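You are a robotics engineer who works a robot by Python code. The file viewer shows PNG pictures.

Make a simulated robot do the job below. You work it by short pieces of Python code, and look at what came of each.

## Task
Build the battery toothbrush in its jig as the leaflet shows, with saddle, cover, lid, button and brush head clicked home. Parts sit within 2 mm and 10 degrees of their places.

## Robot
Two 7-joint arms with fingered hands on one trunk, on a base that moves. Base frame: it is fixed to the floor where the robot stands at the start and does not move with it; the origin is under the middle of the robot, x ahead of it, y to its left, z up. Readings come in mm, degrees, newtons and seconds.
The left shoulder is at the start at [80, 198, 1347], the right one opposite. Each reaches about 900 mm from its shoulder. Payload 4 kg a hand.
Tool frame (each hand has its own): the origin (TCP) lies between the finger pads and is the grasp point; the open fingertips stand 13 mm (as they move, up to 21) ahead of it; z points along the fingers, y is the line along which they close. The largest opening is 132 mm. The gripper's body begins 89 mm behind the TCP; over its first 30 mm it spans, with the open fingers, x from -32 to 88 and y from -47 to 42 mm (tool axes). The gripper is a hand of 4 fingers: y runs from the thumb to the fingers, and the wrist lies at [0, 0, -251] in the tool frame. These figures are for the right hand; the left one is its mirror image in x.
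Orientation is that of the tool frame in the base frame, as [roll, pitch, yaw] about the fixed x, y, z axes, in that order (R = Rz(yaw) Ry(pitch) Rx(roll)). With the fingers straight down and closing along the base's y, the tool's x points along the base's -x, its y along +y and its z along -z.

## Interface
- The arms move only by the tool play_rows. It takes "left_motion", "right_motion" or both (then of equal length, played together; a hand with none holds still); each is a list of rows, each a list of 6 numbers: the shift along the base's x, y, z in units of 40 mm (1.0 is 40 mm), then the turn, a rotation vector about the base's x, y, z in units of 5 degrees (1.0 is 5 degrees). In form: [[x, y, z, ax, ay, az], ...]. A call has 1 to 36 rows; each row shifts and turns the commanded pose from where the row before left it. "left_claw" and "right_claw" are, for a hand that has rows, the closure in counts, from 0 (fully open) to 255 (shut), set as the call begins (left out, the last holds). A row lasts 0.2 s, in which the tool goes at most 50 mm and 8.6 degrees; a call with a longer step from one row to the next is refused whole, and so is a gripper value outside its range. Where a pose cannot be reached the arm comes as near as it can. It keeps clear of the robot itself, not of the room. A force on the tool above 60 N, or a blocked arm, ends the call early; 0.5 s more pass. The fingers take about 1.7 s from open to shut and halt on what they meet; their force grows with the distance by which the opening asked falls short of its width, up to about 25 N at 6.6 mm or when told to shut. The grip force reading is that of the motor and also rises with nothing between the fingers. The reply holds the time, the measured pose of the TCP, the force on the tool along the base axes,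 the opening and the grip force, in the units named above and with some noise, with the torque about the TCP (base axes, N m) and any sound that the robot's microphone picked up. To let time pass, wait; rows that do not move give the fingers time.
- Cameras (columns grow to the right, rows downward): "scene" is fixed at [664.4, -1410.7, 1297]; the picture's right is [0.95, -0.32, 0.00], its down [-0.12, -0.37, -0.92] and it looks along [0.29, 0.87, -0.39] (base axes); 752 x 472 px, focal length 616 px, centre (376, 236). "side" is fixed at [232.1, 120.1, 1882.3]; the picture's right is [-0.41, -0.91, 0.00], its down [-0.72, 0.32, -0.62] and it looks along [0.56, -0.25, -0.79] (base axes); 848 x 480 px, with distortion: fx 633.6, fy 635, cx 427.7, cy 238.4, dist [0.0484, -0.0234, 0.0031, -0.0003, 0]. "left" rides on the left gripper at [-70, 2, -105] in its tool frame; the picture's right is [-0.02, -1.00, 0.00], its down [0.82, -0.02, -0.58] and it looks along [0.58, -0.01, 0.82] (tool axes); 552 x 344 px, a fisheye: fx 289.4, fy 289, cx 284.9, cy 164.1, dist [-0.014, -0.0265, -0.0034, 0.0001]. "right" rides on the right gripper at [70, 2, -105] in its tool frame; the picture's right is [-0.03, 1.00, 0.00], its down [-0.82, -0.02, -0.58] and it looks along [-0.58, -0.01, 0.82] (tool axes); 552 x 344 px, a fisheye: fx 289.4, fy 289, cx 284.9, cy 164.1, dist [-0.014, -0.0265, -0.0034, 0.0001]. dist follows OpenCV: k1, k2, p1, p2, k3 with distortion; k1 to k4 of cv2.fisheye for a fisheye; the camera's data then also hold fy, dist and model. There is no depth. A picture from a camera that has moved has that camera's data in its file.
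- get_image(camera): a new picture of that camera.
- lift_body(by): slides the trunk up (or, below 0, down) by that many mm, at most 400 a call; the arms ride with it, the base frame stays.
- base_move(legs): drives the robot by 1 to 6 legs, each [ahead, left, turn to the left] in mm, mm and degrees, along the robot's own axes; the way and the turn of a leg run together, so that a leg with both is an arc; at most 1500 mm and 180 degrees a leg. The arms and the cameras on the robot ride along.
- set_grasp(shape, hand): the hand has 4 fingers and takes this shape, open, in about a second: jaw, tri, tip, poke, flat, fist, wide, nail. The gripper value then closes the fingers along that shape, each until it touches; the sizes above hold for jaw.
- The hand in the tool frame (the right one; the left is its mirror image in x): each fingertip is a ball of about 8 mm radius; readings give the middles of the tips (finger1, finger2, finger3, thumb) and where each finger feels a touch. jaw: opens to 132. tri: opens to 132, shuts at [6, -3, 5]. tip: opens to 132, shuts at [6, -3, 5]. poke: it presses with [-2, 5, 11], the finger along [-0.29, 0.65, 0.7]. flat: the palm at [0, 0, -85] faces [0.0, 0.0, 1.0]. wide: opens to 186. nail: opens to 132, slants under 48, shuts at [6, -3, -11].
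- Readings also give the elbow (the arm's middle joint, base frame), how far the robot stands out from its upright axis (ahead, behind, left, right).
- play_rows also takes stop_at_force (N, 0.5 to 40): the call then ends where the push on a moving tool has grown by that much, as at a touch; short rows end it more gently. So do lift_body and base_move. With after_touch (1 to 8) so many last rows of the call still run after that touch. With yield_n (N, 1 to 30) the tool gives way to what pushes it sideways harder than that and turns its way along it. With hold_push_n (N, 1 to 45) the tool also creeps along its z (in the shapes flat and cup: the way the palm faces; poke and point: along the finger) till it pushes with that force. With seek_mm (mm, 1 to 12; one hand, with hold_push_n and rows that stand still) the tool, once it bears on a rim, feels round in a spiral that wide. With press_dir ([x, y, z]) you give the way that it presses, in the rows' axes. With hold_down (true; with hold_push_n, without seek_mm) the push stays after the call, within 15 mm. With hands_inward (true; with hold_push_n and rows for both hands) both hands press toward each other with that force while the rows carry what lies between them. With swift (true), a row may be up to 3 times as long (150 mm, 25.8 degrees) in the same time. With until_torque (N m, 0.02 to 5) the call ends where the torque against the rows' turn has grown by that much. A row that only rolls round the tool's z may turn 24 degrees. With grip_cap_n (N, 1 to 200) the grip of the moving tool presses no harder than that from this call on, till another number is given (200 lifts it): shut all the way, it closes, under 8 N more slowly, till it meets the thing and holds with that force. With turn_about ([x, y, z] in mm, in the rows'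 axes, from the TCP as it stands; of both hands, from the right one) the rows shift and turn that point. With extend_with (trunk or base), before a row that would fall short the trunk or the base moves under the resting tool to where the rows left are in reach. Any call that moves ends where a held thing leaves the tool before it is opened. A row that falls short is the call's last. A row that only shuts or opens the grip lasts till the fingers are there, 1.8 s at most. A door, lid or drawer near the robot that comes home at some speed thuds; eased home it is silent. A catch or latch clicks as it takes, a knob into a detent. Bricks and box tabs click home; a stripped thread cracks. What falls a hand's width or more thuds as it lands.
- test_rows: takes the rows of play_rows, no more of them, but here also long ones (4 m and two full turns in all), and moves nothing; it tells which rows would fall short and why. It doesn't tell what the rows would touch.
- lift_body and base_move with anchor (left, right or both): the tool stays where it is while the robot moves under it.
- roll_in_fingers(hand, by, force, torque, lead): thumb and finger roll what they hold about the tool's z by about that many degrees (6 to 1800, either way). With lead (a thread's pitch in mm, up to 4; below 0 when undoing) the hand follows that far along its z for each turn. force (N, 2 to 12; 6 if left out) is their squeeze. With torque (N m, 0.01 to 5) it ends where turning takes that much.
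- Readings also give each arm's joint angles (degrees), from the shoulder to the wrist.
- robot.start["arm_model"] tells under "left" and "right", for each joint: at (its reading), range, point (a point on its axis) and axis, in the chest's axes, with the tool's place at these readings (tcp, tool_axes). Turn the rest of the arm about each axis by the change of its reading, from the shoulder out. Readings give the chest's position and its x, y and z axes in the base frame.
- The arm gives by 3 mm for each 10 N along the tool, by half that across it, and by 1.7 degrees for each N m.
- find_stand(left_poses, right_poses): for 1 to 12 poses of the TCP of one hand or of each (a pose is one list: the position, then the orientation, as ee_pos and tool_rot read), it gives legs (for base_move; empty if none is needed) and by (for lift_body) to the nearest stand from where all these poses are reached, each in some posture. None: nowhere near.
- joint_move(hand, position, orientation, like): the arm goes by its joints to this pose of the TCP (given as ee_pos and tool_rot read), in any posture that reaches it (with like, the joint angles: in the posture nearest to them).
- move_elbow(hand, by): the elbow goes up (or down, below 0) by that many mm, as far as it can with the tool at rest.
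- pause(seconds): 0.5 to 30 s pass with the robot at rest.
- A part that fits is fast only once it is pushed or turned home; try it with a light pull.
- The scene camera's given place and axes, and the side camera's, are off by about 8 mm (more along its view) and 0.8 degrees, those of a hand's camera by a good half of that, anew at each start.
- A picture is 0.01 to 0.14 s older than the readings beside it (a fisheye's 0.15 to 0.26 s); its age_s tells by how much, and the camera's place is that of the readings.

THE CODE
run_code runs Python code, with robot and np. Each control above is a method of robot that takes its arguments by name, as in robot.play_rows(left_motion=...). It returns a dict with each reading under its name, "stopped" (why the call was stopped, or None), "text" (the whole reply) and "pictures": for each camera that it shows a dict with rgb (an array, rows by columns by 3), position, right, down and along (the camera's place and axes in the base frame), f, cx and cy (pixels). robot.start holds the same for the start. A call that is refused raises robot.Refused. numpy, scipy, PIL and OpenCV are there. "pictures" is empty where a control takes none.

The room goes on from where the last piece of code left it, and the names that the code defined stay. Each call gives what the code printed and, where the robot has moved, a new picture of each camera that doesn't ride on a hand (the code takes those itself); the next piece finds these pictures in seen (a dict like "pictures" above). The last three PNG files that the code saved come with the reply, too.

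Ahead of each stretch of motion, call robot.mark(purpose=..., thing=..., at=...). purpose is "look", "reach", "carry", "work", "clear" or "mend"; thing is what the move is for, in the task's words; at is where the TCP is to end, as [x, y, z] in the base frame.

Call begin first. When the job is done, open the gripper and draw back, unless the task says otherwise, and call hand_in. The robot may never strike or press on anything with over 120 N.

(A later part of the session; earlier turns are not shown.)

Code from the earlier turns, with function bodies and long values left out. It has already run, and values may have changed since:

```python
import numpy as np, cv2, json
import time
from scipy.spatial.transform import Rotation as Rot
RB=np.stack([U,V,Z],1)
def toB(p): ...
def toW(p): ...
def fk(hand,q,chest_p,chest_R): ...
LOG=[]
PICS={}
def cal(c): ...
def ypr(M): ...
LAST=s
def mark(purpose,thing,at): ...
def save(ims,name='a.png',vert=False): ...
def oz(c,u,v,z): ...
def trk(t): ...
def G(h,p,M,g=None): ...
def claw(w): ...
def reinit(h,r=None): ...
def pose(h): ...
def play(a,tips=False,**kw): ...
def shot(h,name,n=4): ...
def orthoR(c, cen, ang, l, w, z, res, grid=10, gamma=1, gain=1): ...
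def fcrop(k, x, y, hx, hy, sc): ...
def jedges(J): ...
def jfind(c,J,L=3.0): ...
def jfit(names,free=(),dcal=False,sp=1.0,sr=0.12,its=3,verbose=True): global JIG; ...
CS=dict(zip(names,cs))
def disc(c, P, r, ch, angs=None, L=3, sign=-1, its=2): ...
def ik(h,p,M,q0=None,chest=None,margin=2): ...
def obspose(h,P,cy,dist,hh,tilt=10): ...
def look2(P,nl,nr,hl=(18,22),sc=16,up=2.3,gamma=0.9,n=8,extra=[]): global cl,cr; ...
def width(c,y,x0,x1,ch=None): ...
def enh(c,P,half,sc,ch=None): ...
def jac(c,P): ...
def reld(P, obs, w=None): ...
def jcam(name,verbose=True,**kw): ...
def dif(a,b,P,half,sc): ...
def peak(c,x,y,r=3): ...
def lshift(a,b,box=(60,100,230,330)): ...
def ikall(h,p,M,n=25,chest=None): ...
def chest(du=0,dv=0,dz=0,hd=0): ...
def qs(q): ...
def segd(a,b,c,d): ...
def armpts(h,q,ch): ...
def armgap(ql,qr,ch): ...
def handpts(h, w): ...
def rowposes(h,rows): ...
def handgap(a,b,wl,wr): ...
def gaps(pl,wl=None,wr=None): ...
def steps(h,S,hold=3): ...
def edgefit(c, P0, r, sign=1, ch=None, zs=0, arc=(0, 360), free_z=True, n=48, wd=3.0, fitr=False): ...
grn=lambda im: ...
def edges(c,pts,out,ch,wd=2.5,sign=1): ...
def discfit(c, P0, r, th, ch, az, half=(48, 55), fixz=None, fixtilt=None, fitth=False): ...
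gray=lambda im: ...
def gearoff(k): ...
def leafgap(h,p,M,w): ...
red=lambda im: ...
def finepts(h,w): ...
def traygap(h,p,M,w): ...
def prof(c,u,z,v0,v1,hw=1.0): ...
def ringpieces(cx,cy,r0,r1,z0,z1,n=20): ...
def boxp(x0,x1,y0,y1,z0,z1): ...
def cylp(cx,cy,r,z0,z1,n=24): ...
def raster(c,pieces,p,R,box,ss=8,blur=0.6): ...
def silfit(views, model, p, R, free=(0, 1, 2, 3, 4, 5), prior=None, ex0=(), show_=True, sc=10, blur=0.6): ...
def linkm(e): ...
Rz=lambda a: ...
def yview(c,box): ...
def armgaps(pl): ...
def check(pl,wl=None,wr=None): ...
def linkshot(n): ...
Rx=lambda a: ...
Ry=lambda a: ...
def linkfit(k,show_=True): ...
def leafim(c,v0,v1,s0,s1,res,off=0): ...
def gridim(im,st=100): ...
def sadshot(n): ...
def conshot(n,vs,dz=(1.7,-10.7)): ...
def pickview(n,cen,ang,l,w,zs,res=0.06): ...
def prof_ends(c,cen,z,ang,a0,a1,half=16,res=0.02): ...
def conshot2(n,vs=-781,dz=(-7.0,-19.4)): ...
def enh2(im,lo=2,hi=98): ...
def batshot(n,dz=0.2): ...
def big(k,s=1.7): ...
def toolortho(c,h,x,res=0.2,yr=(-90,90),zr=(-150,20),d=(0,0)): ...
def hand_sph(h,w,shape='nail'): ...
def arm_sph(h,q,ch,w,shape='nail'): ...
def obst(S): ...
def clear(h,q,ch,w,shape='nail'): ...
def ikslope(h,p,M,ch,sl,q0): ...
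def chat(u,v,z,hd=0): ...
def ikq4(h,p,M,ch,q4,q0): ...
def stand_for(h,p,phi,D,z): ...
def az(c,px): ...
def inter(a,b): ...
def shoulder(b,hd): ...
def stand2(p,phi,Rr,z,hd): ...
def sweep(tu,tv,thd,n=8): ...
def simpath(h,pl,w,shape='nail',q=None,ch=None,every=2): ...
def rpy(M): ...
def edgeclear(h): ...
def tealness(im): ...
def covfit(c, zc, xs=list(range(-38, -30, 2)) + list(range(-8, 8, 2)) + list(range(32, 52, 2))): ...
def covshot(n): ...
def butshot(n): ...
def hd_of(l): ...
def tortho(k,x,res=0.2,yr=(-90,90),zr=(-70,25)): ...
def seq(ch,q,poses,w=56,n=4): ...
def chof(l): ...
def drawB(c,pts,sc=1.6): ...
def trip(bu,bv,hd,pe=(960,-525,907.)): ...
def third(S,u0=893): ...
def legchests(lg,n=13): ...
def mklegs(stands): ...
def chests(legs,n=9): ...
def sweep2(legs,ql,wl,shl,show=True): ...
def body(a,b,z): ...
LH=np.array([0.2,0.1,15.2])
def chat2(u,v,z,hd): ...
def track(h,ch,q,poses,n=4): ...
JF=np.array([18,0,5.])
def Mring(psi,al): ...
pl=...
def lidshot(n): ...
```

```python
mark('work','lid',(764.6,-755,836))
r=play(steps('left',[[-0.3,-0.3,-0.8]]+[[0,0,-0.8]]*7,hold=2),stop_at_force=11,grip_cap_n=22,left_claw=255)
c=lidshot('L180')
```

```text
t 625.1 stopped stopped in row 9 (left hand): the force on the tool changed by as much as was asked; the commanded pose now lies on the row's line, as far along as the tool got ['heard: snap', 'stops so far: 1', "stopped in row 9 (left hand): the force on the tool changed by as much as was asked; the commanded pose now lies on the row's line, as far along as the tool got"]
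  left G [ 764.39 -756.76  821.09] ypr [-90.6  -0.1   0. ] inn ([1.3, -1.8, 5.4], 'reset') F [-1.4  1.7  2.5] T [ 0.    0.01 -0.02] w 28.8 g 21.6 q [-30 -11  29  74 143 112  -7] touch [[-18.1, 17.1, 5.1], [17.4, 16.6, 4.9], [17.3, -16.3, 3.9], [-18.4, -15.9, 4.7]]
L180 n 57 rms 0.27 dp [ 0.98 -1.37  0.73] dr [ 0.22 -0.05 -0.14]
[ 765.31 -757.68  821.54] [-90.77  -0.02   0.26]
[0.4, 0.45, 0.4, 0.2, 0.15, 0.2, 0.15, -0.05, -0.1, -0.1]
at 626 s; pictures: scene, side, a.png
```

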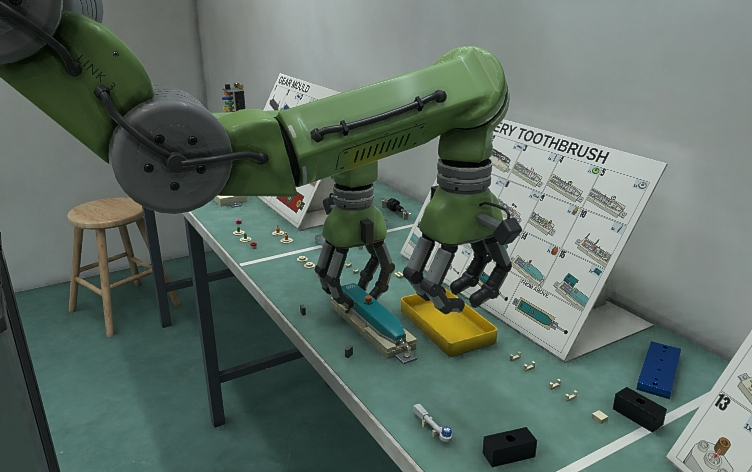

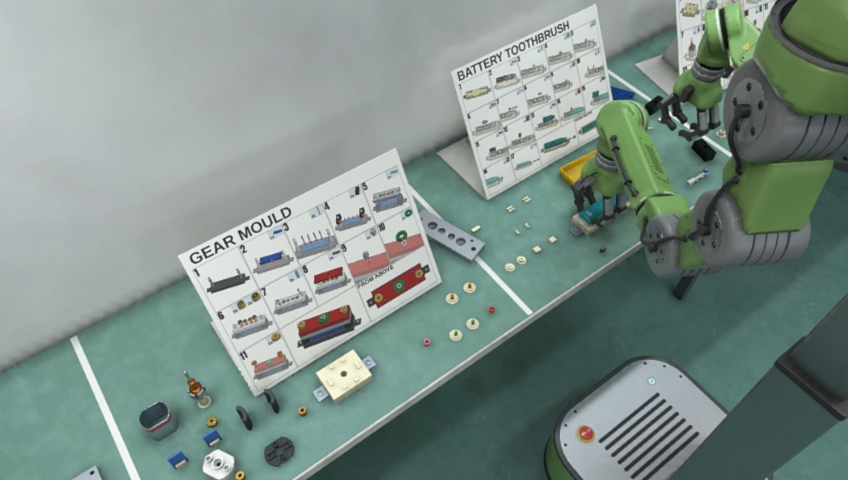

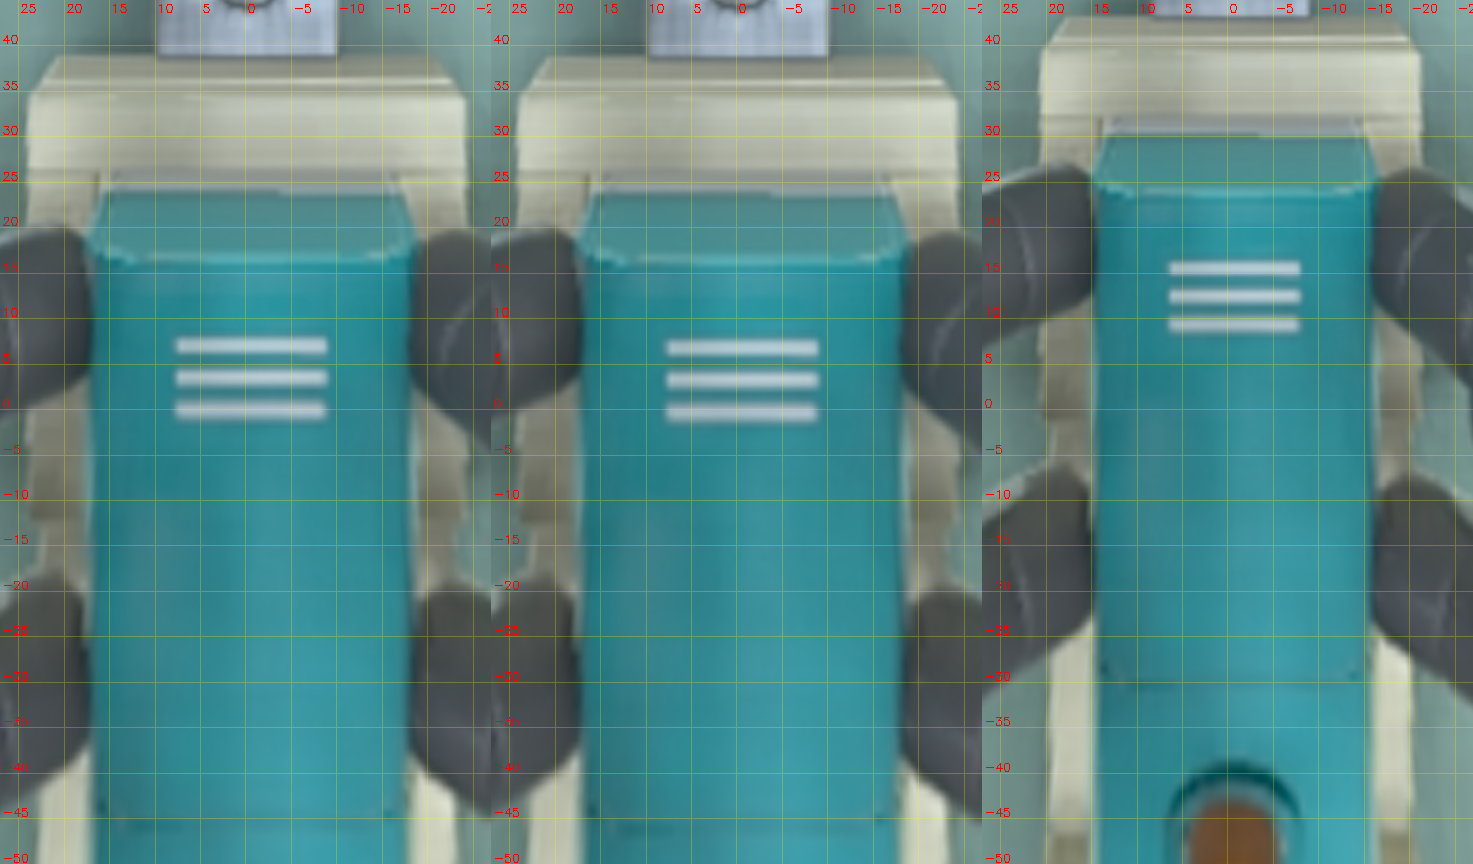

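```python
c=cal(PICS['L160']);c9=cal(PICS['L159']);c4=cal(PICS['L144'])
save([orthoR(c,(730,-283),0,(-12,12),(-12,12),z,0.05,grid=2,gamma=0.8) for z in (800,808,809.5)],'a.png')
save([orthoR(c4,(730,-283),0,(-12,12),(-12,12),z,0.05,grid=2,gamma=0.8) for z in (800,808,809.5)],'b.png')
cR=cal(PICS['R124']);cL=CS['L158']
save([orthoR(cR,(764.6,-900),90,(-25,25),(-20,20),z,0.07,grid=5,gamma=0.8) for z in (820.5,)]+[orthoR(cL,(764.6,-900),90,(-25,25),(-20,20),z,0.07,grid=5,gamma=0.8) for z in (820.5,)],'c.png')
```

```text
at 626 s; pictures: a.png, b.png, c.png
```

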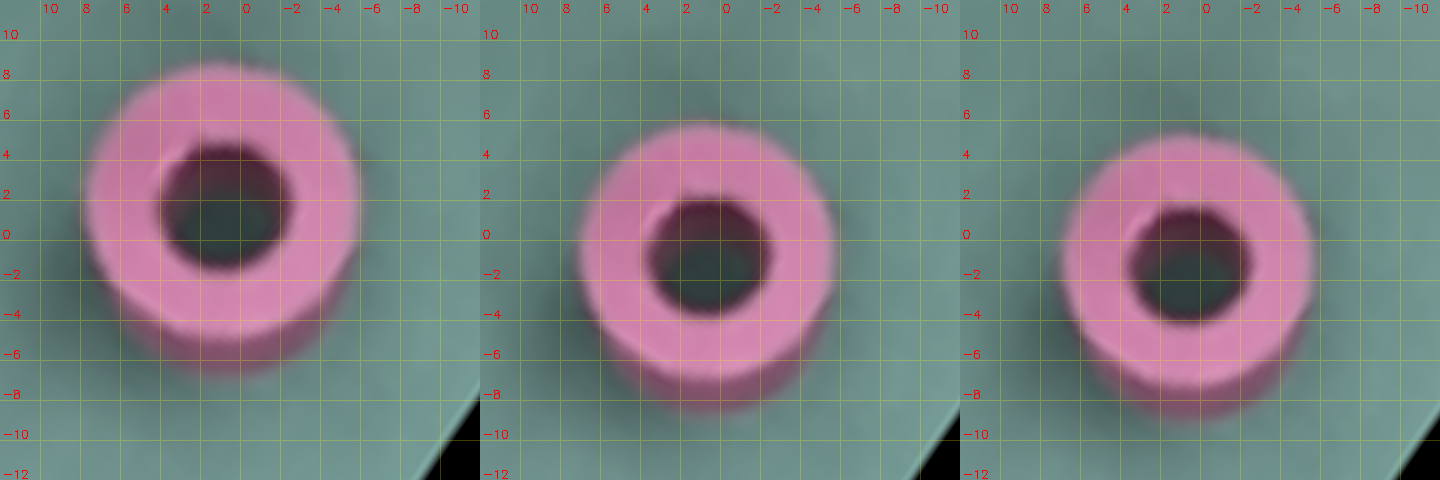

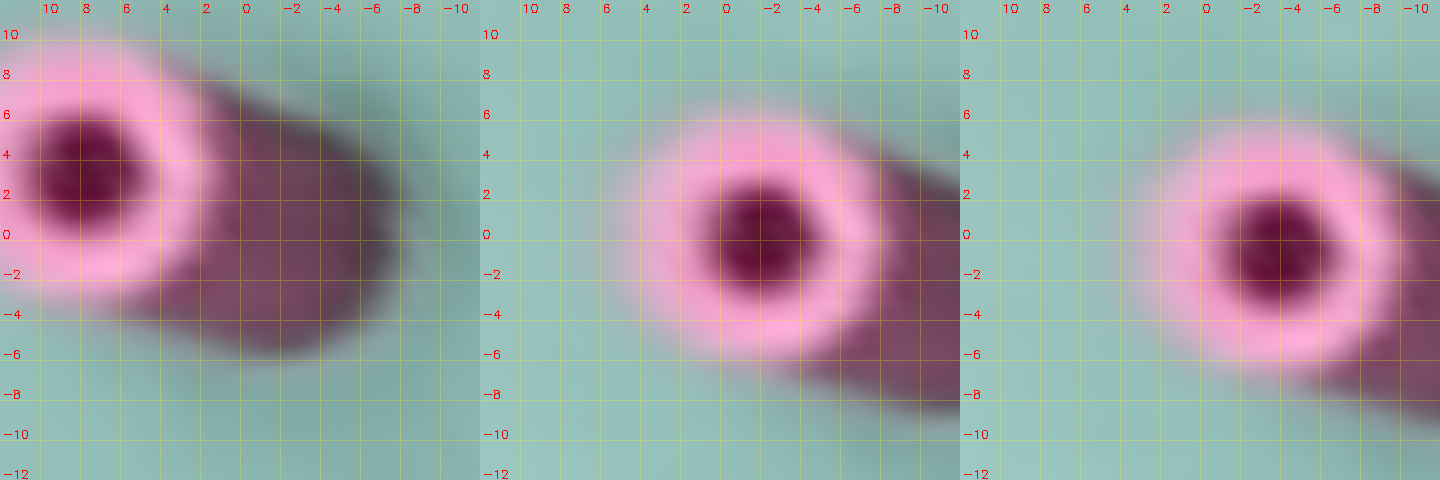

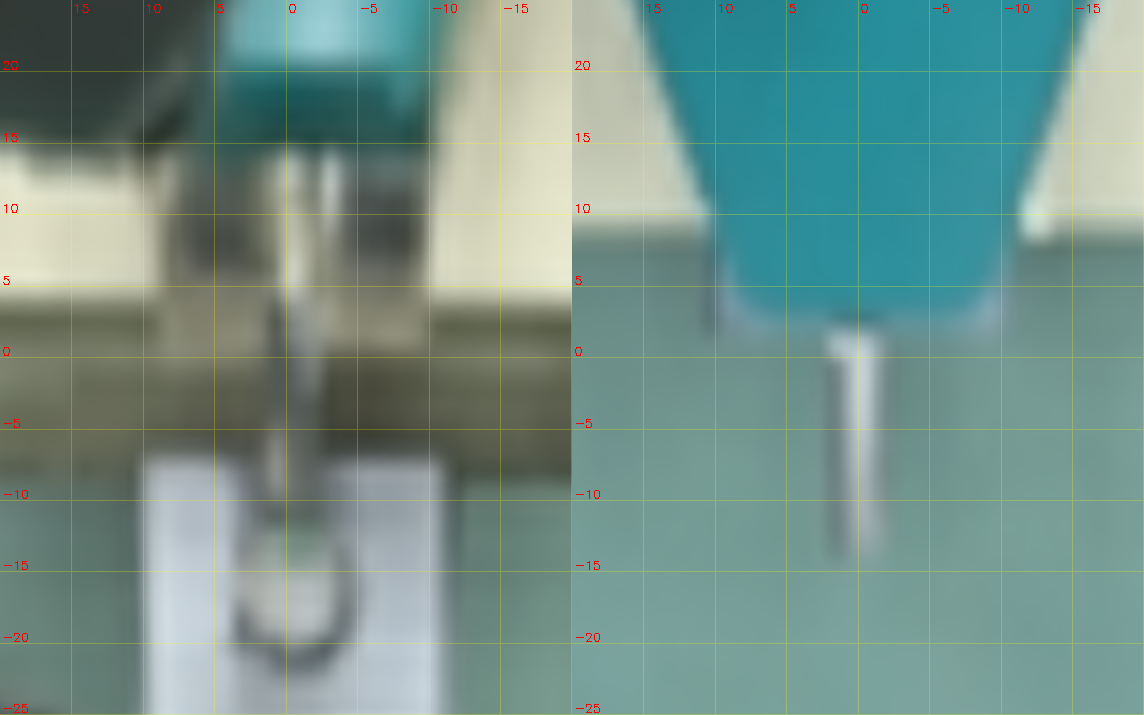

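```python
mark('clear','lid',(765,-755,872))
r=play(steps('left',[[0,0,0.5],[0,0,3],[0,0,10],[0,0,12],[0,0,8]],hold=2),left_claw=claw(44),tips=True)
reinit('left')
shot('left','L181',8);c=jcam('L181');p,M=c['tool'];print(p,ypr(M))
save([big('L181',2)],'a.png')
save([orthoR(c,(764.6,-800),90,(-120,85),(-28,28),z,0.2,grid=10,gamma=0.8) for z in (822,838)],'b.png')
print(oz(cal(PICS['L144']),873/2,162/2,802),oz(cal(PICS['L144']),965/2,177/2,802),oz(cal(PICS['L145']),936/2,210/2,802))
```

```text
t 629.3 stopped None ['stops so far: 1']
  left G [ 764.93 -755.96  853.43] ypr [-90.7  -0.   -0. ] inn [0.6, 2.0, -0.8] F [-0.1 -0.1  0.2] T [-0.02  0.02 -0.02] w 44.5 g 0.1 q [-30 -13  33  77 139 120 -12] touch None
   tips [[-18.2, 30.0, 5.6], [18.2, 29.8, 5.3], [17.7, -29.8, 5.5], [-18.1, -30.2, 4.7]]
L181 n 75 rms 0.22 dp [-0.3   1.09  0.01] dr [-0.11 -0.03 -0.08]
[ 764.95 -753.95  868.44] [-90.76   0.07  -0.14]
[ 712.4  -381.92  802.  ] [ 711.76 -340.45  802.  ] [ 712.75 -380.35  802.  ]
at 629 s; pictures: scene, side, a.png, b.png
```

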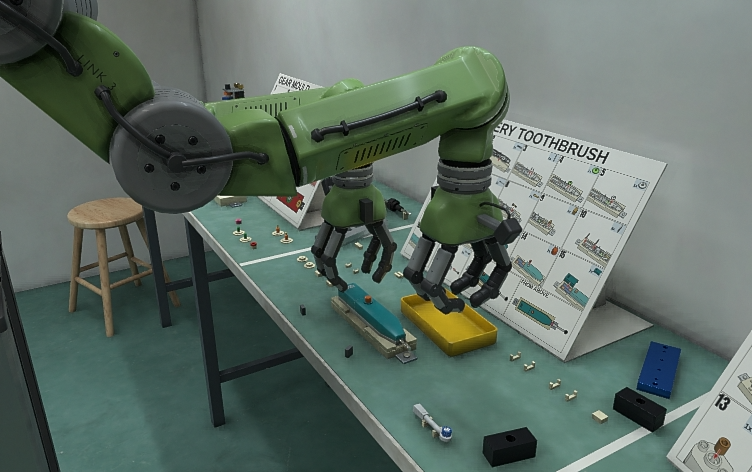

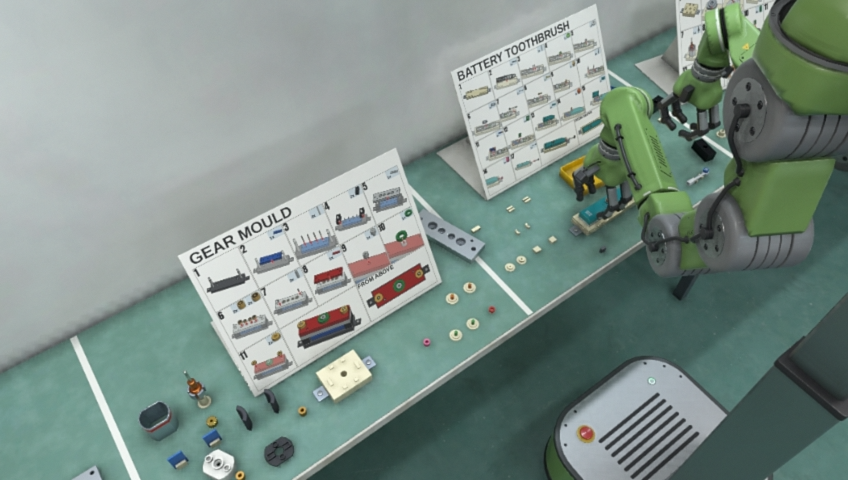

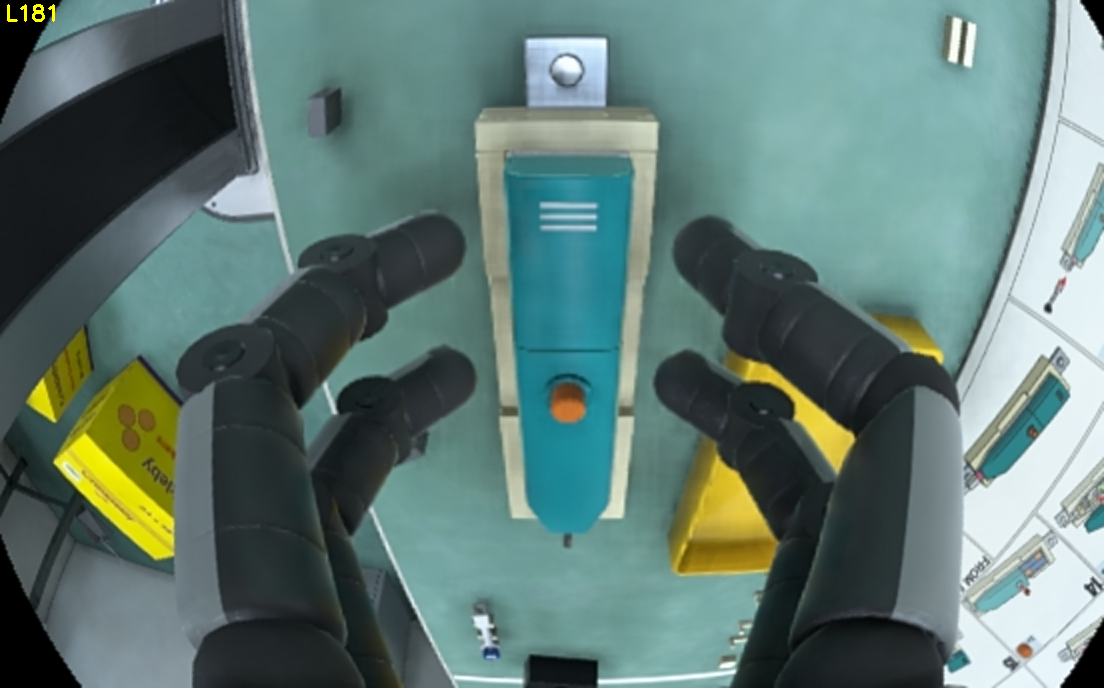

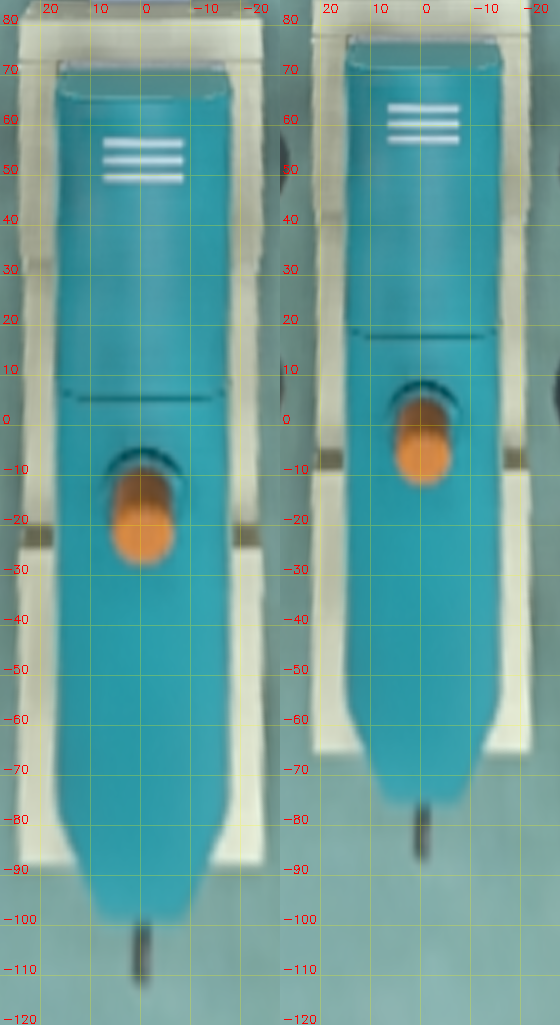

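```python
from scipy.interpolate import CubicSpline
from scipy.optimize import minimize
ch=chest();qa=np.array(LAST['left_joint angles'],float)
RING=np.array([729.5,-282.4,808.4]);PSI,AL=-14,76
Mrg=Mring(PSI,AL)
hov=G('left',RING+[-6,1.5,48],Mrg,JF)
qb,e=ik('left',*hov,np.array([83,20,-3,32,108,-102,-10.]));print(qs(qa),qs(qb),e)
qp,e=ik('left',*G('left',RING,Mrg,JF),qb);print(qs(qp),e)
SR=np.vstack(arm_sph('right',np.array(LAST['right_joint angles']),ch,10)[:2])
def evalq(q):
    S,H,P=arm_sph('left',q,ch,40,'jaw');A=np.vstack([S,H]);o=obst(A)
    over=A[A[:,0]+A[:,3]>650];zb=(over[:,2]-over[:,3]).min()-848 if len(over) else 99
    return P[-1],min(o['gm'],o['tb']),o['wall'],zb
def spl(x): 
    W=np.vstack([qa,x.reshape(-1,7),qb]);return CubicSpline(np.linspace(0,1,len(W)),W,bc_type='natural')
def cost(x,verbose=False):
    Q=spl(x)(np.linspace(0,1,22));E=[evalq(q) for q in Q];P=np.array([e[0] for e in E])
    L=np.linalg.norm(np.diff(P,axis=0),axis=1);J=np.linalg.norm(np.diff(Q,axis=0),axis=1)
    pen=sum(max(0,60-e[1])**2+max(0,60-e[2])**2+max(0,min(5,i*3,(21-i)*3-12)-e[3])**2 for i,e in enumerate(E))
    pen+=(np.maximum(0,-33-Q[:,1])**2).sum()*5+(np.maximum(0,-4-Q[:,2])**2).sum()*5+(np.maximum(0,Q[:,4]-152)**2).sum()*5+(np.maximum(0,Q[:,0]-98)**2).sum()*5+(np.maximum(0,28-Q[:,3])**2).sum()*5
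    if verbose:
        for q,e in zip(Q,E): print(qs(q),e[0].round(),[round(float(v)) for v in e[1:]])
        print('len',L.sum(),'J',J.sum())
    return np.sqrt((L**2).sum()*21)+2*np.sqrt((J**2).sum()*21)+0.5*pen
t0=time.time();best=[]
for nm,x0 in (('early',np.r_[-5,-28,50,85,140,55,-10, 35,-15,40,70,125,-45,-10]),('late',np.r_[30,-25,40,85,140,90,-10, 82,-10,20,65,125,0,-10])):
    o=minimize(cost,x0.astype(float),method='L-BFGS-B',options=dict(maxiter=25,eps=0.05));print(nm,o.fun,time.time()-t0);cost(o.x,True);best.append(o)
```

```text
-30  -13   33   77  139  120  -12   84    7    8   48  110 -111    8 0.00021686017483668802
  83   26   -7   26  107 -103  -13 0.001226382110589916
early 1281.1868167929722 35.021873235702515
 -30  -13   33   77  139  120  -12 [ 763. -754.  868.] [150, 318, 5]
 -31  -16   32   81  137  110  -12 [ 789. -735.  869.] [134, 299, 0]
 -31  -18   31   84  134  101  -13 [ 814. -717.  877.] [119, 278, 3]
 -31  -21   30   88  131   91  -14 [ 839. -700.  891.] [108, 258, 12]
 -30  -23   28   90  129   80  -14 [ 862. -683.  909.] [101, 241, 26]
 -28  -25   27   93  128   69  -14 [ 881. -663.  929.] [98, 224, 43]
 -24  -27   26   94  127   57  -14 [ 897. -641.  947.] [96, 212, 60]
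 -18  -29   24   95  126   43  -14 [ 906. -614.  962.] [96, 206, 73]
 -11  -31   22   95  126   28  -13 [ 908. -582.  970.] [99, 208, 79]
  -2  -33   20   94  127   13  -12 [ 900. -549.  972.] [109, 218, 81]
   9  -34   18   93  128   -4  -11 [ 883. -519.  968.] [87, 237, 78]
  19  -34   17   91  129  -20   -9 [ 861. -494.  962.] [78, 261, 71]
  30  -34   15   88  130  -35   -7 [ 837. -476.  953.] [75, 287, 64]
  40  -33   13   84  131  -49   -6 [ 815. -463.  944.] [76, 310, 55]
  49  -31   12   81  130  -62   -4 [ 798. -453.  935.] [79, 328, 46]
  57  -28   11   77  129  -73   -2 [ 786. -442.  924.] [78, 340, 37]
  64  -23   10   72  127  -82    0 [ 779. -426.  913.] [75, 347, 27]
  69  -18    9   68  125  -90    1 [ 773. -406.  902.] [74, 351, 20]
  74  -12    9   63  121  -96    3 [ 766. -380.  891.] [75, 357, 13]
  77   -6    8   58  118 -101    5 [ 757. -349.  883.] [79, 364, 5]
  81    0    8   53  114 -106    6 [ 743. -316.  877.] [88, 376, 0]
  84    7    8   48  110 -111    8 [ 723. -281.  875.] [105, 393, -2]
len 648.5720212774263 J 296.7688651932607
late 1296.6889771507228 107.65707755088806
 -30  -13   33   77  139  120  -12 [ 763. -754.  868.] [150, 318, 5]
 -26  -16   33   82  138  120  -11 [ 767. -723.  871.] [149, 315, 7]
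 -23  -19   32   86  137  119  -11 [ 769. -691.  875.] [149, 313, 10]
 -18  -21   31   90  135  118  -10 [ 771. -657.  879.] [150, 313, 12]
 -14  -24   30   94  134  115  -10 [ 772. -619.  881.] [152, 313, 13]
  -9  -26   30   96  133  110  -10 [ 773. -578.  883.] [153, 314, 12]
  -4  -28   29   98  133  104   -9 [ 775. -532.  884.] [127, 314, 10]
   2  -30   28   99  132   94   -9 [ 775. -481.  885.] [91, 314, 8]
   8  -32   27   98  132   82   -9 [ 775. -428.  886.] [68, 317, 6]
  15  -33   26   96  132   67  -10 [ 772. -378.  889.] [58, 321, 5]
  22  -34   25   94  132   51  -10 [ 769. -335.  893.] [64, 327, 6]
  30  -34   24   90  132   33  -10 [ 766. -304.  897.] [69, 333, 9]
  37  -33   23   86  131   15  -10 [ 765. -285.  901.] [73, 338, 11]
  44  -32   21   82  131   -3   -9 [ 766. -278.  905.] [74, 340, 14]
  51  -30   20   78  130  -20   -8 [ 770. -279.  907.] [73, 339, 17]
  57  -26   18   73  128  -35   -7 [ 776. -283.  908.] [70, 336, 20]
  62  -22   17   69  126  -50   -5 [ 781. -287.  907.] [67, 335, 21]
  67  -17   15   65  123  -63   -3 [ 783. -290.  904.] [66, 336, 21]
  72  -12   13   60  120  -76   -1 [ 780. -291.  899.] [68, 341, 19]
  76   -6   11   56  117  -88    2 [ 770. -289.  892.] [76, 354, 14]
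  80    1   10   52  113 -100    5 [ 752. -286.  884.] [86, 369, 6]
  84    7    8   48  110 -111    8 [ 723. -281.  875.] [105, 393, -2]
len 572.6277798780538 J 293.9249953785771
at 629 s; pictures: none, as the robot has not moved
```

```python
sp=spl(best[1].x);ss=np.linspace(0,1,400);PP=[];MM=[]
for s_ in ss:
    Pw,Rt=fk('left',sp(s_),*ch);PP.append(toB(Pw[-1]));MM.append(RB.T@Rt)
PP=np.array(PP);p0,M0=pose('left')
dp0=p0-PP[0];dR0=Rot.from_matrix(M0@MM[0].T).as_rotvec()
PP=PP+(1-ss)[:,None]*dp0+np.array([0,0,12])*np.sin(np.pi*ss)[:,None]**0.5*0;MM=[Rot.from_rotvec(dR0*(1-s_)).as_matrix()@M for s_,M in zip(ss,MM)]
QQ=sp(ss)
dl=np.maximum.reduce([np.linalg.norm(np.diff(PP,axis=0),axis=1)/36,np.array([np.degrees(Rot.from_matrix(MM[i+1]@MM[i].T).magnitude()) for i in range(399)])/7.2,np.abs(np.diff(QQ,axis=0)).max(1)/9])
cum=np.r_[0,np.cumsum(dl)];print(cum[-1])
wts=np.r_[0.35,0.75,np.ones(int(np.ceil(cum[-1]-2.2))),0.75,0.35];tt=np.r_[0,np.cumsum(wts)]/wts.sum()*cum[-1]
idx=np.clip(np.searchsorted(cum,tt),0,399);idx[0]=0;idx[-1]=399
rowsF=[list(RB@(PP[j]-PP[i])/40)+list(RB@np.degrees(Rot.from_matrix(MM[j]@MM[i].T).as_rotvec())/5) for i,j in zip(idx[:-1],idx[1:])]
plF={'left_motion':rowsF+[[0.]*6]*3};print(len(rowsF))
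print(robot.test_rows(**plF)['text'])
q=qa.copy()
for i,(p,M) in enumerate(rowposes('left',rowsF)):
    q,e=ik('left',p,M,q);A=armpts('left',q,ch);print(i,p.round(),qs(q),round(e,1),A[3].round(),A[4].round(),A[5].round(),[round(float(v)) for v in evalq(q)[1:]])
```

```text
30.53565782185033
33
every row is in reach
left fingertips at the last pose, as now bent (base frame): [[775.0, -95.0, 892.0], [767.0, -94.0, 857.0], [764.0, -154.0, 857.0], [773.0, -155.0, 892.0]]
0 [ 767. -742.  870.]  -29  -14   33   78  139  120  -11 0.0 [ 494. -597. 1117.] [ 583. -645. 1094.] [ 764. -743. 1121.] [148, 315, 6]
1 [ 770. -715.  873.]  -25  -17   34   81  138  119  -11 0.0 [ 482. -588. 1116.] [ 574. -632. 1094.] [ 760. -719. 1124.] [147, 312, 8]
2 [ 772. -681.  876.]  -21  -21   35   85  137  118  -10 0.0 [ 467. -580. 1115.] [ 562. -617. 1095.] [ 753. -690. 1127.] [148, 311, 11]
3 [ 773. -646.  880.]  -17  -24   35   88  136  116   -9 0.0 [ 451. -574. 1115.] [ 549. -604. 1095.] [ 745. -664. 1129.] [149, 311, 12]
4 [ 774. -611.  882.]  -13  -26   35   91  135  113   -9 0.0 [ 438. -571. 1115.] [ 537. -594. 1095.] [ 737. -640. 1129.] [150, 312, 13]
5 [ 775. -576.  883.]   -9  -28   34   93  134  109   -9 0.0 [ 425. -570. 1115.] [ 526. -586. 1095.] [ 728. -618. 1127.] [152, 312, 12]
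6 [ 776. -540.  884.]   -5  -30   33   95  133  104   -9 0.0 [ 413. -571. 1115.] [ 515. -580. 1093.] [ 719. -597. 1122.] [132, 312, 11]
7 [ 777. -503.  885.]   -1  -31   32   96  133   98   -9 0.0 [ 403. -574. 1115.] [ 505. -575. 1091.] [ 711. -578. 1116.] [104, 312, 9]
8 [ 777. -470.  885.]    3  -32   30   97  132   91   -9 0.0 [ 396. -577. 1115.] [ 496. -572. 1088.] [ 702. -561. 1108.] [84, 313, 8]
9 [ 776. -434.  886.]    7  -32   28   97  132   83   -9 0.0 [ 388. -583. 1115.] [ 487. -570. 1084.] [ 692. -543. 1097.] [70, 315, 6]
10 [ 775. -401.  888.]   12  -32   26   97  132   75   -9 0.0 [ 382. -589. 1114.] [ 479. -569. 1080.] [ 682. -526. 1085.] [58, 318, 5]
11 [ 773. -373.  889.]   16  -32   25   97  132   66  -10 0.0 [ 378. -595. 1114.] [ 472. -569. 1076.] [ 671. -512. 1072.] [58, 320, 5]
12 [ 771. -350.  891.]   20  -32   23   96  132   58  -10 0.0 [ 376. -602. 1113.] [ 466. -569. 1072.] [ 661. -500. 1060.] [61, 323, 6]
13 [ 769. -330.  894.]   23  -32   21   95  132   49  -10 0.0 [ 375. -608. 1113.] [ 460. -571. 1067.] [ 650. -488. 1048.] [64, 327, 7]
14 [ 768. -313.  896.]   27  -32   20   94  132   40  -11 0.0 [ 375. -615. 1112.] [ 456. -572. 1063.] [ 639. -478. 1035.] [67, 330, 8]
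15 [ 767. -300.  898.]   31  -31   18   93  132   31  -11 0.0 [ 376. -620. 1111.] [ 453. -574. 1059.] [ 628. -469. 1023.] [69, 333, 10]
16 [ 766. -291.  900.]   34  -31   17   92  133   23  -11 0.0 [ 378. -625. 1110.] [ 450. -575. 1055.] [ 618. -461. 1012.] [71, 335, 11]
17 [ 766. -284.  902.]   38  -30   16   90  134   13  -12 0.0 [ 382. -630. 1110.] [ 449. -577. 1050.] [ 607. -453.  999.] [72, 338, 12]
18 [ 766. -280.  904.]   41  -30   17   86  136    5  -14 0.0 [ 386. -633. 1110.] [ 449. -577. 1048.] [ 597. -446.  988.] [73, 339, 13]
19 [ 767. -278.  905.]   45  -32   21   81  133   -4  -12 0.0 [ 393. -633. 1112.] [ 449. -577. 1046.] [ 588. -439.  978.] [73, 339, 15]
20 [ 769. -278.  906.]   48  -31   21   79  131  -13  -10 0.0 [ 399. -634. 1111.] [ 451. -576. 1042.] [ 579. -431.  967.] [73, 339, 16]
21 [ 772. -279.  907.]   52  -29   20   76  130  -22   -9 0.0 [ 406. -632. 1109.] [ 453. -573. 1038.] [ 572. -423.  957.] [72, 338, 18]
22 [ 775. -282.  908.]   55  -28   19   74  129  -31   -8 0.0 [ 414. -629. 1106.] [ 457. -568. 1033.] [ 564. -413.  947.] [70, 336, 19]
23 [ 778. -284.  908.]   58  -25   18   71  127  -40   -7 0.0 [ 423. -623. 1104.] [ 460. -561. 1029.] [ 558. -401.  939.] [68, 335, 20]
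24 [ 781. -287.  908.]   61  -23   17   69  126  -48   -6 0.0 [ 431. -614. 1101.] [ 464. -551. 1025.] [ 553. -388.  933.] [67, 334, 21]
25 [ 783. -289.  906.]   65  -20   17   66  124  -57   -4 0.0 [ 439. -602. 1099.] [ 469. -539. 1022.] [ 547. -372.  927.] [65, 335, 22]
26 [ 784. -290.  904.]   68  -17   16   63  122  -66   -3 0.0 [ 447. -587. 1097.] [ 473. -523. 1020.] [ 541. -352.  923.] [65, 336, 21]
27 [ 781. -291.  900.]   71  -13   15   59  120  -75   -1 0.0 [ 454. -568. 1097.] [ 476. -503. 1019.] [ 533. -329.  921.] [68, 340, 19]
28 [ 775. -290.  895.]   74   -9   14   56  118  -84    1 0.0 [ 459. -549. 1097.] [ 477. -482. 1019.] [ 526. -306.  921.] [72, 348, 16]
29 [ 764. -288.  889.]   78   -4   14   52  115  -93    3 0.0 [ 463. -524. 1100.] [ 477. -457. 1022.] [ 515. -278.  923.] [79, 360, 11]
30 [ 748. -285.  882.]   81    0   13   49  113 -101    5 0.0 [ 464. -501. 1104.] [ 474. -433. 1026.] [ 503. -252.  928.] [88, 372, 5]
31 [ 732. -282.  877.]   83    4   13   46  111 -108    6 0.0 [ 463. -482. 1108.] [ 471. -413. 1031.] [ 492. -231.  933.] [99, 386, 1]
32 [ 723. -281.  875.]   84    5   12   44  110 -111    7 0.0 [ 462. -473. 1111.] [ 469. -404. 1033.] [ 486. -222.  936.] [105, 393, -2]
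at 629 s; pictures: scene, side
```

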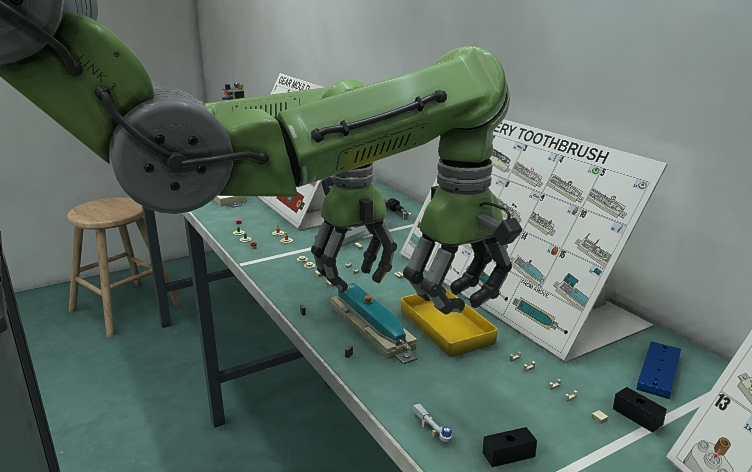

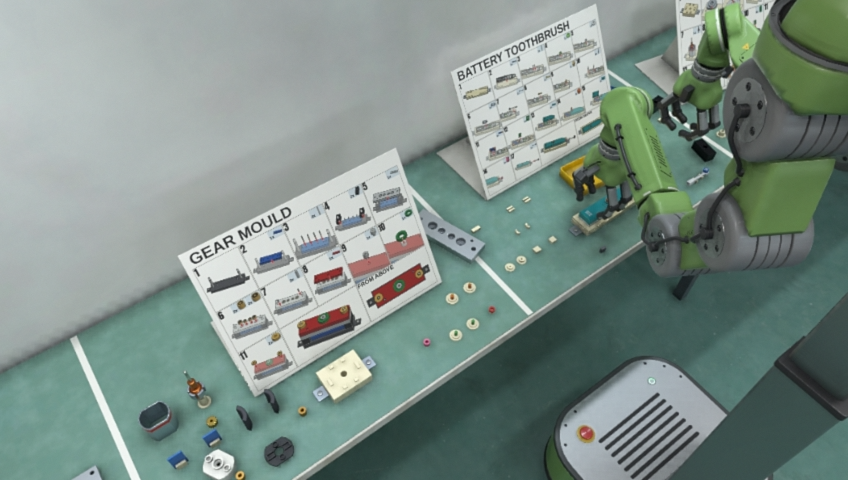

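```python
def colgap(h,q,ch=None):
    ch=ch or chest();S,H,P=arm_sph(h,np.array(q,float),ch,20,'jaw');cp,cR=ch
    L=(toW(S[:,:3])-cp)@cR;m=L[:,2]<-150
    d=np.hypot(np.maximum(0,L[m,0]+55),np.maximum(0,np.abs(L[m,1])-97))-S[m,3];return round(d.min()),L[m][d.argmin()].round()
for h,q in (('left',(16,-40,77,75,126,151,-76)),('left',(18,-37,44,94,135,127,43)),('left',(5,-38,37,97,140,119,45)),('left',(76,-31,51,80,136,126,-91)),('left',(36,-34,48,87,136,125,-68)),('left',(20,-32,31,88,147,106,36)),('left',(23,-32,21,95,132,49,-10)),('left',(34,-31,17,92,133,23,-11)),('left',(45,-32,21,81,133,-4,-12)),('right',(4,-44,70,80,130,135,-50))):
    print(h,q,colgap(h,q))
w=sorted([(colgap('left',l['left_joint angles'],chof(l))[0],l['time'],qs(l['left_joint angles'])) for l in LOG if 'left_joint angles' in l and 'chest axes' in l])[:6];print(w)
w=sorted([(colgap('right',l['right_joint angles'],chof(l))[0],l['time'],qs(l['right_joint angles']),(l['stopped'] or '')[:40]) for l in LOG if 'right_joint angles' in l and 'chest axes' in l])[:8];print(w)
```

```text
left (16, -40, 77, 75, 126, 151, -76) (36, array([   7.,  177., -157.]))
left (18, -37, 44, 94, 135, 127, 43) (25, array([  -4.,  171., -175.]))
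left (5, -38, 37, 97, 140, 119, 45) (35, array([ -16.,  189., -174.]))
left (76, -31, 51, 80, 136, 126, -91) (60, array([  64.,  136., -180.]))
left (36, -34, 48, 87, 136, 125, -68) (28, array([  18.,  154., -178.]))
left (20, -32, 31, 88, 147, 106, 36) (28, array([   3.,  170., -185.]))
left (23, -32, 21, 95, 132, 49, -10) (20, array([  -2.,  163., -185.]))
left (34, -31, 17, 92, 133, 23, -11) (11, array([   3.,  146., -316.]))
left (45, -32, 21, 81, 133, -4, -12) (16, array([  17.,  135., -185.]))
right (4, -44, 70, 80, 130, 135, -50) (39, array([ -11., -191., -154.]))
[(22, 528.4, '  21  -35   36   94  141  118   30'), (22, 529.3, '  21  -35   36   94  141  118   30'), (25, 481.6, '  18  -37   44   94  135  127   43'), (25, 484.2, '  18  -37   44   94  135  127   43'), (25, 485.0, '  18  -37   44   94  135  127   43'), (26, 508.3, '  19  -35   42   96  135  128   42')]
[(38, 514.4, '   4  -44   64   80  136  126  -49', 'stopped in row 11 (right hand): the arm '), (44, 107.0, '   9  -37   66   74  142  131  -54', ''), (44, 108.7, '   9  -37   66   74  142  131  -54', ''), (44, 109.2, '   9  -37   66   74  142  131  -54', ''), (44, 110.6, '   9  -37   66   74  142  131  -54', ''), (44, 111.9, '   9  -37   66   74  142  131  -54', ''), (44, 113.6, '   9  -37   66   74  142  131  -54', ''), (44, 325.4, '  13  -20   62   74  119  151  -33', '')]
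at 629 s; pictures: none, as the robot has not moved
```

```python
print([l['stopped'] for l in LOG if l.get('time')==514.4])
cp_,cR_=ch
def evalq(q):
    S,H,P=arm_sph('left',q,ch,40,'jaw');A=np.vstack([S,H]);o=obst(A)
    over=A[A[:,0]+A[:,3]>650];zb=(over[:,2]-over[:,3]).min()-848 if len(over) else 99
    L=(toW(S[:,:3])-cp_)@cR_;m=L[:,2]<-150;d=(np.hypot(np.maximum(0,L[m,0]+55),np.maximum(0,np.abs(L[m,1])-97))-S[m,3]).min()
    return P[-1],min(o['gm'],o['tb']),o['wall'],zb,d
def cost(x,verbose=False):
    Q=spl(x)(np.linspace(0,1,22));E=[evalq(q) for q in Q];P=np.array([e[0] for e in E])
    L=np.linalg.norm(np.diff(P,axis=0),axis=1);J=np.linalg.norm(np.diff(Q,axis=0),axis=1)
    pen=sum(max(0,55-e[1])**2+max(0,min(10,i*3,(21-i)*3-12)-e[3])**2+4*max(0,34-e[4])**2 for i,e in enumerate(E))
    pen+=(np.maximum(0,-31-Q[:,1])**2).sum()*5+(np.maximum(0,Q[:,4]-152)**2).sum()*5
    if verbose:
        for q,e in zip(Q,E): print(qs(q),e[0].round(),[round(float(v)) for v in e[1:]])
        print('len',L.sum(),'J',J.sum())
    return np.sqrt((L**2).sum()*21)+2*np.sqrt((J**2).sum()*21)+0.5*pen
o=minimize(cost,best[1].x,method='L-BFGS-B',options=dict(maxiter=25,eps=0.05));cost(o.x,True)
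def mkflip(x):
    sp=spl(x);ss=np.linspace(0,1,400);PP=[];MM=[]
    for s_ in ss:
        Pw,Rt=fk('left',sp(s_),*ch);PP.append(toB(Pw[-1]));MM.append(RB.T@Rt)
    PP=np.array(PP);p0,M0=pose('left');dp0=p0-PP[0];dR0=Rot.from_matrix(M0@MM[0].T).as_rotvec()
    PP=PP+(1-ss)[:,None]*dp0;MM=[Rot.from_rotvec(dR0*(1-s_)).as_matrix()@M for s_,M in zip(ss,MM)];QQ=sp(ss)
    dl=np.maximum.reduce([np.linalg.norm(np.diff(PP,axis=0),axis=1)/38,np.array([np.degrees(Rot.from_matrix(MM[i+1]@MM[i].T).magnitude()) for i in range(399)])/7.4,np.abs(np.diff(QQ,axis=0)).max(1)/9.3])
    cum=np.r_[0,np.cumsum(dl)];wts=np.r_[0.35,0.75,np.ones(int(np.ceil(cum[-1]-2.2))),0.75,0.35];tt=np.r_[0,np.cumsum(wts)]/wts.sum()*cum[-1]
    idx=np.clip(np.searchsorted(cum,tt),0,399);idx[0]=0;idx[-1]=399
    return [list(RB@(PP[j]-PP[i])/40)+list(RB@np.degrees(Rot.from_matrix(MM[j]@MM[i].T).as_rotvec())/5) for i,j in zip(idx[:-1],idx[1:])]
rowsF=mkflip(o.x);print(len(rowsF));plF={'left_motion':rowsF+[[0.]*6]*min(3,36-len(rowsF))}
print(robot.test_rows(**plF)['text'])
q=qa.copy()
for i,(p,M) in enumerate(rowposes('left',rowsF)):
    q,e=ik('left',p,M,q);print(i,p.round(),qs(q),round(e,1),[round(float(v)) for v in evalq(q)[1:]])
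```

```text
["stopped in row 11 (right hand): the arm was blocked (arm near the robot's body); the commanded pose is now the measured one"]
Traceback (most recent call last):
  File "code426", line 17, in <module>
    o=minimize(cost,best[1].x,method='L-BFGS-B',options=dict(maxiter=25,eps=0.05));cost(o.x,True)
  File "code426", line 9, in cost
    Q=spl(x)(np.linspace(0,1,22));E=[evalq(q) for q in Q];P=np.array([e[0] for e in E])
                                     ~~~~~^^^
  File "code426", line 6, in evalq
    L=(toW(S[:,:3])-cp_)@cR_;m=L[:,2]<-150;d=(np.hypot(np.maximum(0,L[m,0]+55),np.maximum(0,np.abs(L[m,1])-97))-S[m,3]).min()
                                             ~~~~~~~~~~~~~~~~~~~~~~~~~~~~~~~~~~~~~~~~~~~~~~~~~~~~~~~~~~~~~~~~~~~~~~~~~~~~~~^^
ValueError: zero-size array to reduction operation minimum which has no identity
at 629 s; pictures: none, as the robot has not moved
```

```python
def evalq(q):
    S,H,P=arm_sph('left',q,ch,40,'jaw');A=np.vstack([S,H]);o=obst(A)
    over=A[A[:,0]+A[:,3]>650];zb=(over[:,2]-over[:,3]).min()-848 if len(over) else 99
    L=(toW(S[:,:3])-cp_)@cR_;m=L[:,2]<-150
    d=(np.hypot(np.maximum(0,L[m,0]+55),np.maximum(0,np.abs(L[m,1])-97))-S[m,3]).min() if m.any() else 99
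    return P[-1],min(o['gm'],o['tb']),o['wall'],zb,d
x0=best[1].x
o=minimize(cost,x0,method='L-BFGS-B',bounds=[(v-25,v+25) for v in x0],options=dict(maxiter=30,eps=0.05));cost(o.x,True)
def mkflip(x):
    sp=spl(x);ss=np.linspace(0,1,400);PP=[];MM=[]
    for s_ in ss:
        Pw,Rt=fk('left',sp(s_),*ch);PP.append(toB(Pw[-1]));MM.append(RB.T@Rt)
    PP=np.array(PP);p0,M0=pose('left');dp0=p0-PP[0];dR0=Rot.from_matrix(M0@MM[0].T).as_rotvec()
    PP=PP+(1-ss)[:,None]*dp0;MM=[Rot.from_rotvec(dR0*(1-s_)).as_matrix()@M for s_,M in zip(ss,MM)];QQ=sp(ss)
    dl=np.maximum.reduce([np.linalg.norm(np.diff(PP,axis=0),axis=1)/38,np.array([np.degrees(Rot.from_matrix(MM[i+1]@MM[i].T).magnitude()) for i in range(399)])/7.4,np.abs(np.diff(QQ,axis=0)).max(1)/9.3])
    cum=np.r_[0,np.cumsum(dl)];wts=np.r_[0.35,0.75,np.ones(int(np.ceil(cum[-1]-2.2))),0.75,0.35];tt=np.r_[0,np.cumsum(wts)]/wts.sum()*cum[-1]
    idx=np.clip(np.searchsorted(cum,tt),0,399);idx[0]=0;idx[-1]=399
    return [list(RB@(PP[j]-PP[i])/40)+list(RB@np.degrees(Rot.from_matrix(MM[j]@MM[i].T).as_rotvec())/5) for i,j in zip(idx[:-1],idx[1:])]
rowsF=mkflip(o.x);print(len(rowsF));plF={'left_motion':rowsF+[[0.]*6]*min(3,36-len(rowsF))}
print(robot.test_rows(**plF)['text'])
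q=qa.copy()
for i,(p,M) in enumerate(rowposes('left',rowsF)):
    q,e=ik('left',p,M,q);print(i,p.round(),qs(q),round(e,1),[round(float(v)) for v in evalq(q)[1:]])
```

```text
-30  -13   33   77  139  120  -12 [ 763. -754.  868.] [150, 318, 5, 85]
 -27  -16   31   83  136  119  -11 [ 770. -716.  871.] [147, 313, 5, 81]
 -24  -18   29   89  132  118  -11 [ 775. -676.  875.] [146, 310, 7, 77]
 -20  -21   27   94  129  116  -11 [ 778. -635.  881.] [147, 309, 10, 73]
 -16  -22   25   98  126  112  -11 [ 781. -592.  888.] [149, 308, 15, 67]
 -12  -24   22  102  124  107  -11 [ 783. -546.  896.] [140, 307, 19, 61]
  -7  -25   19  105  122  100  -11 [ 785. -497.  903.] [104, 306, 24, 54]
  -1  -25   17  106  121   90  -11 [ 788. -447.  910.] [79, 304, 28, 47]
   6  -25   13  106  121   77  -10 [ 790. -397.  915.] [57, 303, 30, 41]
  14  -24   10  104  122   62  -10 [ 793. -351.  918.] [55, 303, 32, 37]
  22  -22    7  102  123   46   -9 [ 794. -312.  919.] [55, 304, 32, 34]
  30  -20    4   98  124   28   -9 [ 795. -282.  919.] [54, 306, 29, 33]
  38  -18    1   94  125   10   -8 [ 794. -261.  917.] [55, 311, 26, 38]
  46  -15   -1   89  126   -8   -7 [ 793. -250.  915.] [55, 314, 25, 48]
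  53  -13   -2   84  126  -24   -5 [ 792. -246.  914.] [57, 317, 24, 61]
  59  -10   -2   79  126  -40   -4 [ 791. -247.  913.] [59, 321, 25, 70]
  65   -7   -2   74  124  -54   -2 [ 790. -251.  911.] [61, 326, 26, 78]
  70   -4   -1   69  122  -66   -1 [ 787. -256.  908.] [64, 333, 25, 85]
  74   -1    1   64  119  -78    1 [ 780. -262.  902.] [70, 342, 22, 92]
  77    1    3   58  116  -90    3 [ 768. -269.  894.] [79, 357, 16, 99]
  81    4    5   53  113 -100    6 [ 749. -275.  885.] [89, 372, 8, 105]
  84    7    8   48  110 -111    8 [ 723. -281.  875.] [105, 393, -2, 111]
len 604.2979606670302 J 298.2268009435982
32
every row is in reach
left fingertips at the last pose, as now bent (base frame): [[775.0, -94.0, 892.0], [766.0, -94.0, 857.0], [764.0, -154.0, 857.0], [773.0, -154.0, 892.0]]
0 [ 768. -741.  869.]  -29  -14   33   78  138  119  -11 0.0 [147, 314, 5, 83]
1 [ 773. -712.  871.]  -27  -17   34   81  136  118  -11 0.0 [145, 311, 5, 80]
2 [ 777. -677.  875.]  -24  -21   35   85  133  116  -10 0.0 [144, 309, 7, 76]
3 [ 780. -640.  881.]  -21  -24   35   88  130  114  -10 0.0 [146, 308, 10, 71]
4 [ 782. -601.  887.]  -17  -27   35   91  128  110   -9 0.0 [148, 307, 14, 76]
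5 [ 784. -566.  893.]  -14  -29   34   93  126  107   -9 0.0 [151, 306, 17, 70]
6 [ 785. -528.  899.]  -10  -31   33   95  124  102   -9 0.0 [126, 305, 21, 64]
7 [ 787. -490.  905.]   -6  -32   32   96  123   96   -9 0.0 [98, 304, 25, 57]
8 [ 789. -453.  910.]   -1  -32   31   97  122   89   -8 0.0 [80, 303, 28, 50]
9 [ 791. -415.  914.]    4  -32   29   97  121   80   -8 0.0 [63, 302, 30, 43]
10 [ 792. -382.  917.]    9  -32   27   96  121   71   -8 0.0 [54, 302, 31, 37]
11 [ 794. -356.  918.]   13  -31   25   95  121   62   -8 0.0 [54, 302, 32, 33]
12 [ 795. -332.  919.]   18  -31   23   94  121   53   -7 0.0 [54, 302, 32, 30]
13 [ 795. -312.  920.]   22  -30   22   92  121   44   -7 0.0 [54, 303, 32, 28]
14 [ 796. -295.  919.]   26  -28   20   91  122   35   -6 0.0 [54, 304, 31, 28]
15 [ 796. -281.  919.]   31  -27   18   89  121   26   -5 0.0 [54, 306, 29, 29]
16 [ 796. -269.  918.]   35  -26   16   87  120   17   -3 0.0 [54, 308, 28, 23]
17 [ 795. -260.  917.]   39  -23   12   87  118    8    0 0.0 [54, 310, 26, 31]
18 [ 795. -254.  916.]   43  -15   -3   93  118    0    1 0.0 [54, 311, 25, 44]
19 [ 794. -249.  915.]   47  -13   -5   91  126   -9   -6 0.0 [55, 313, 25, 50]
20 [ 793. -247.  914.]   51  -11   -6   88  126  -19   -6 0.0 [56, 315, 24, 57]
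21 [ 793. -246.  914.]   55   -9   -7   86  126  -28   -5 0.0 [57, 318, 24, 65]
22 [ 792. -246.  913.]   58   -8   -8   83  126  -37   -4 0.0 [58, 320, 25, 74]
23 [ 792. -248.  912.]   62   -6   -8   80  125  -46   -3 0.0 [59, 323, 25, 81]
24 [ 790. -251.  911.]   66   -3   -9   77  124  -56   -2 0.0 [61, 326, 26, 88]
25 [ 788. -256.  908.]   69   -1   -9   74  122  -65    0 0.0 [63, 332, 25, 94]
26 [ 783. -260.  904.]   72    2   -9   71  120  -74    1 0.0 [67, 338, 23, 101]
27 [ 776. -265.  899.]   75    5   -9   68  118  -83    3 0.0 [73, 347, 20, 107]
28 [ 764. -270.  892.]   78    8   -9   65  115  -92    5 0.0 [81, 361, 14, 114]
29 [ 747. -276.  884.]   81   11   -9   62  113 -102    7 0.0 [90, 373, 7, 121]
30 [ 731. -279.  878.]   83   14   -9   60  111 -109    9 0.0 [100, 387, 1, 125]
31 [ 723. -281.  875.]   84   15   -9   59  110 -111    9 0.0 [105, 393, -2, 127]
at 629 s; pictures: scene, side
```

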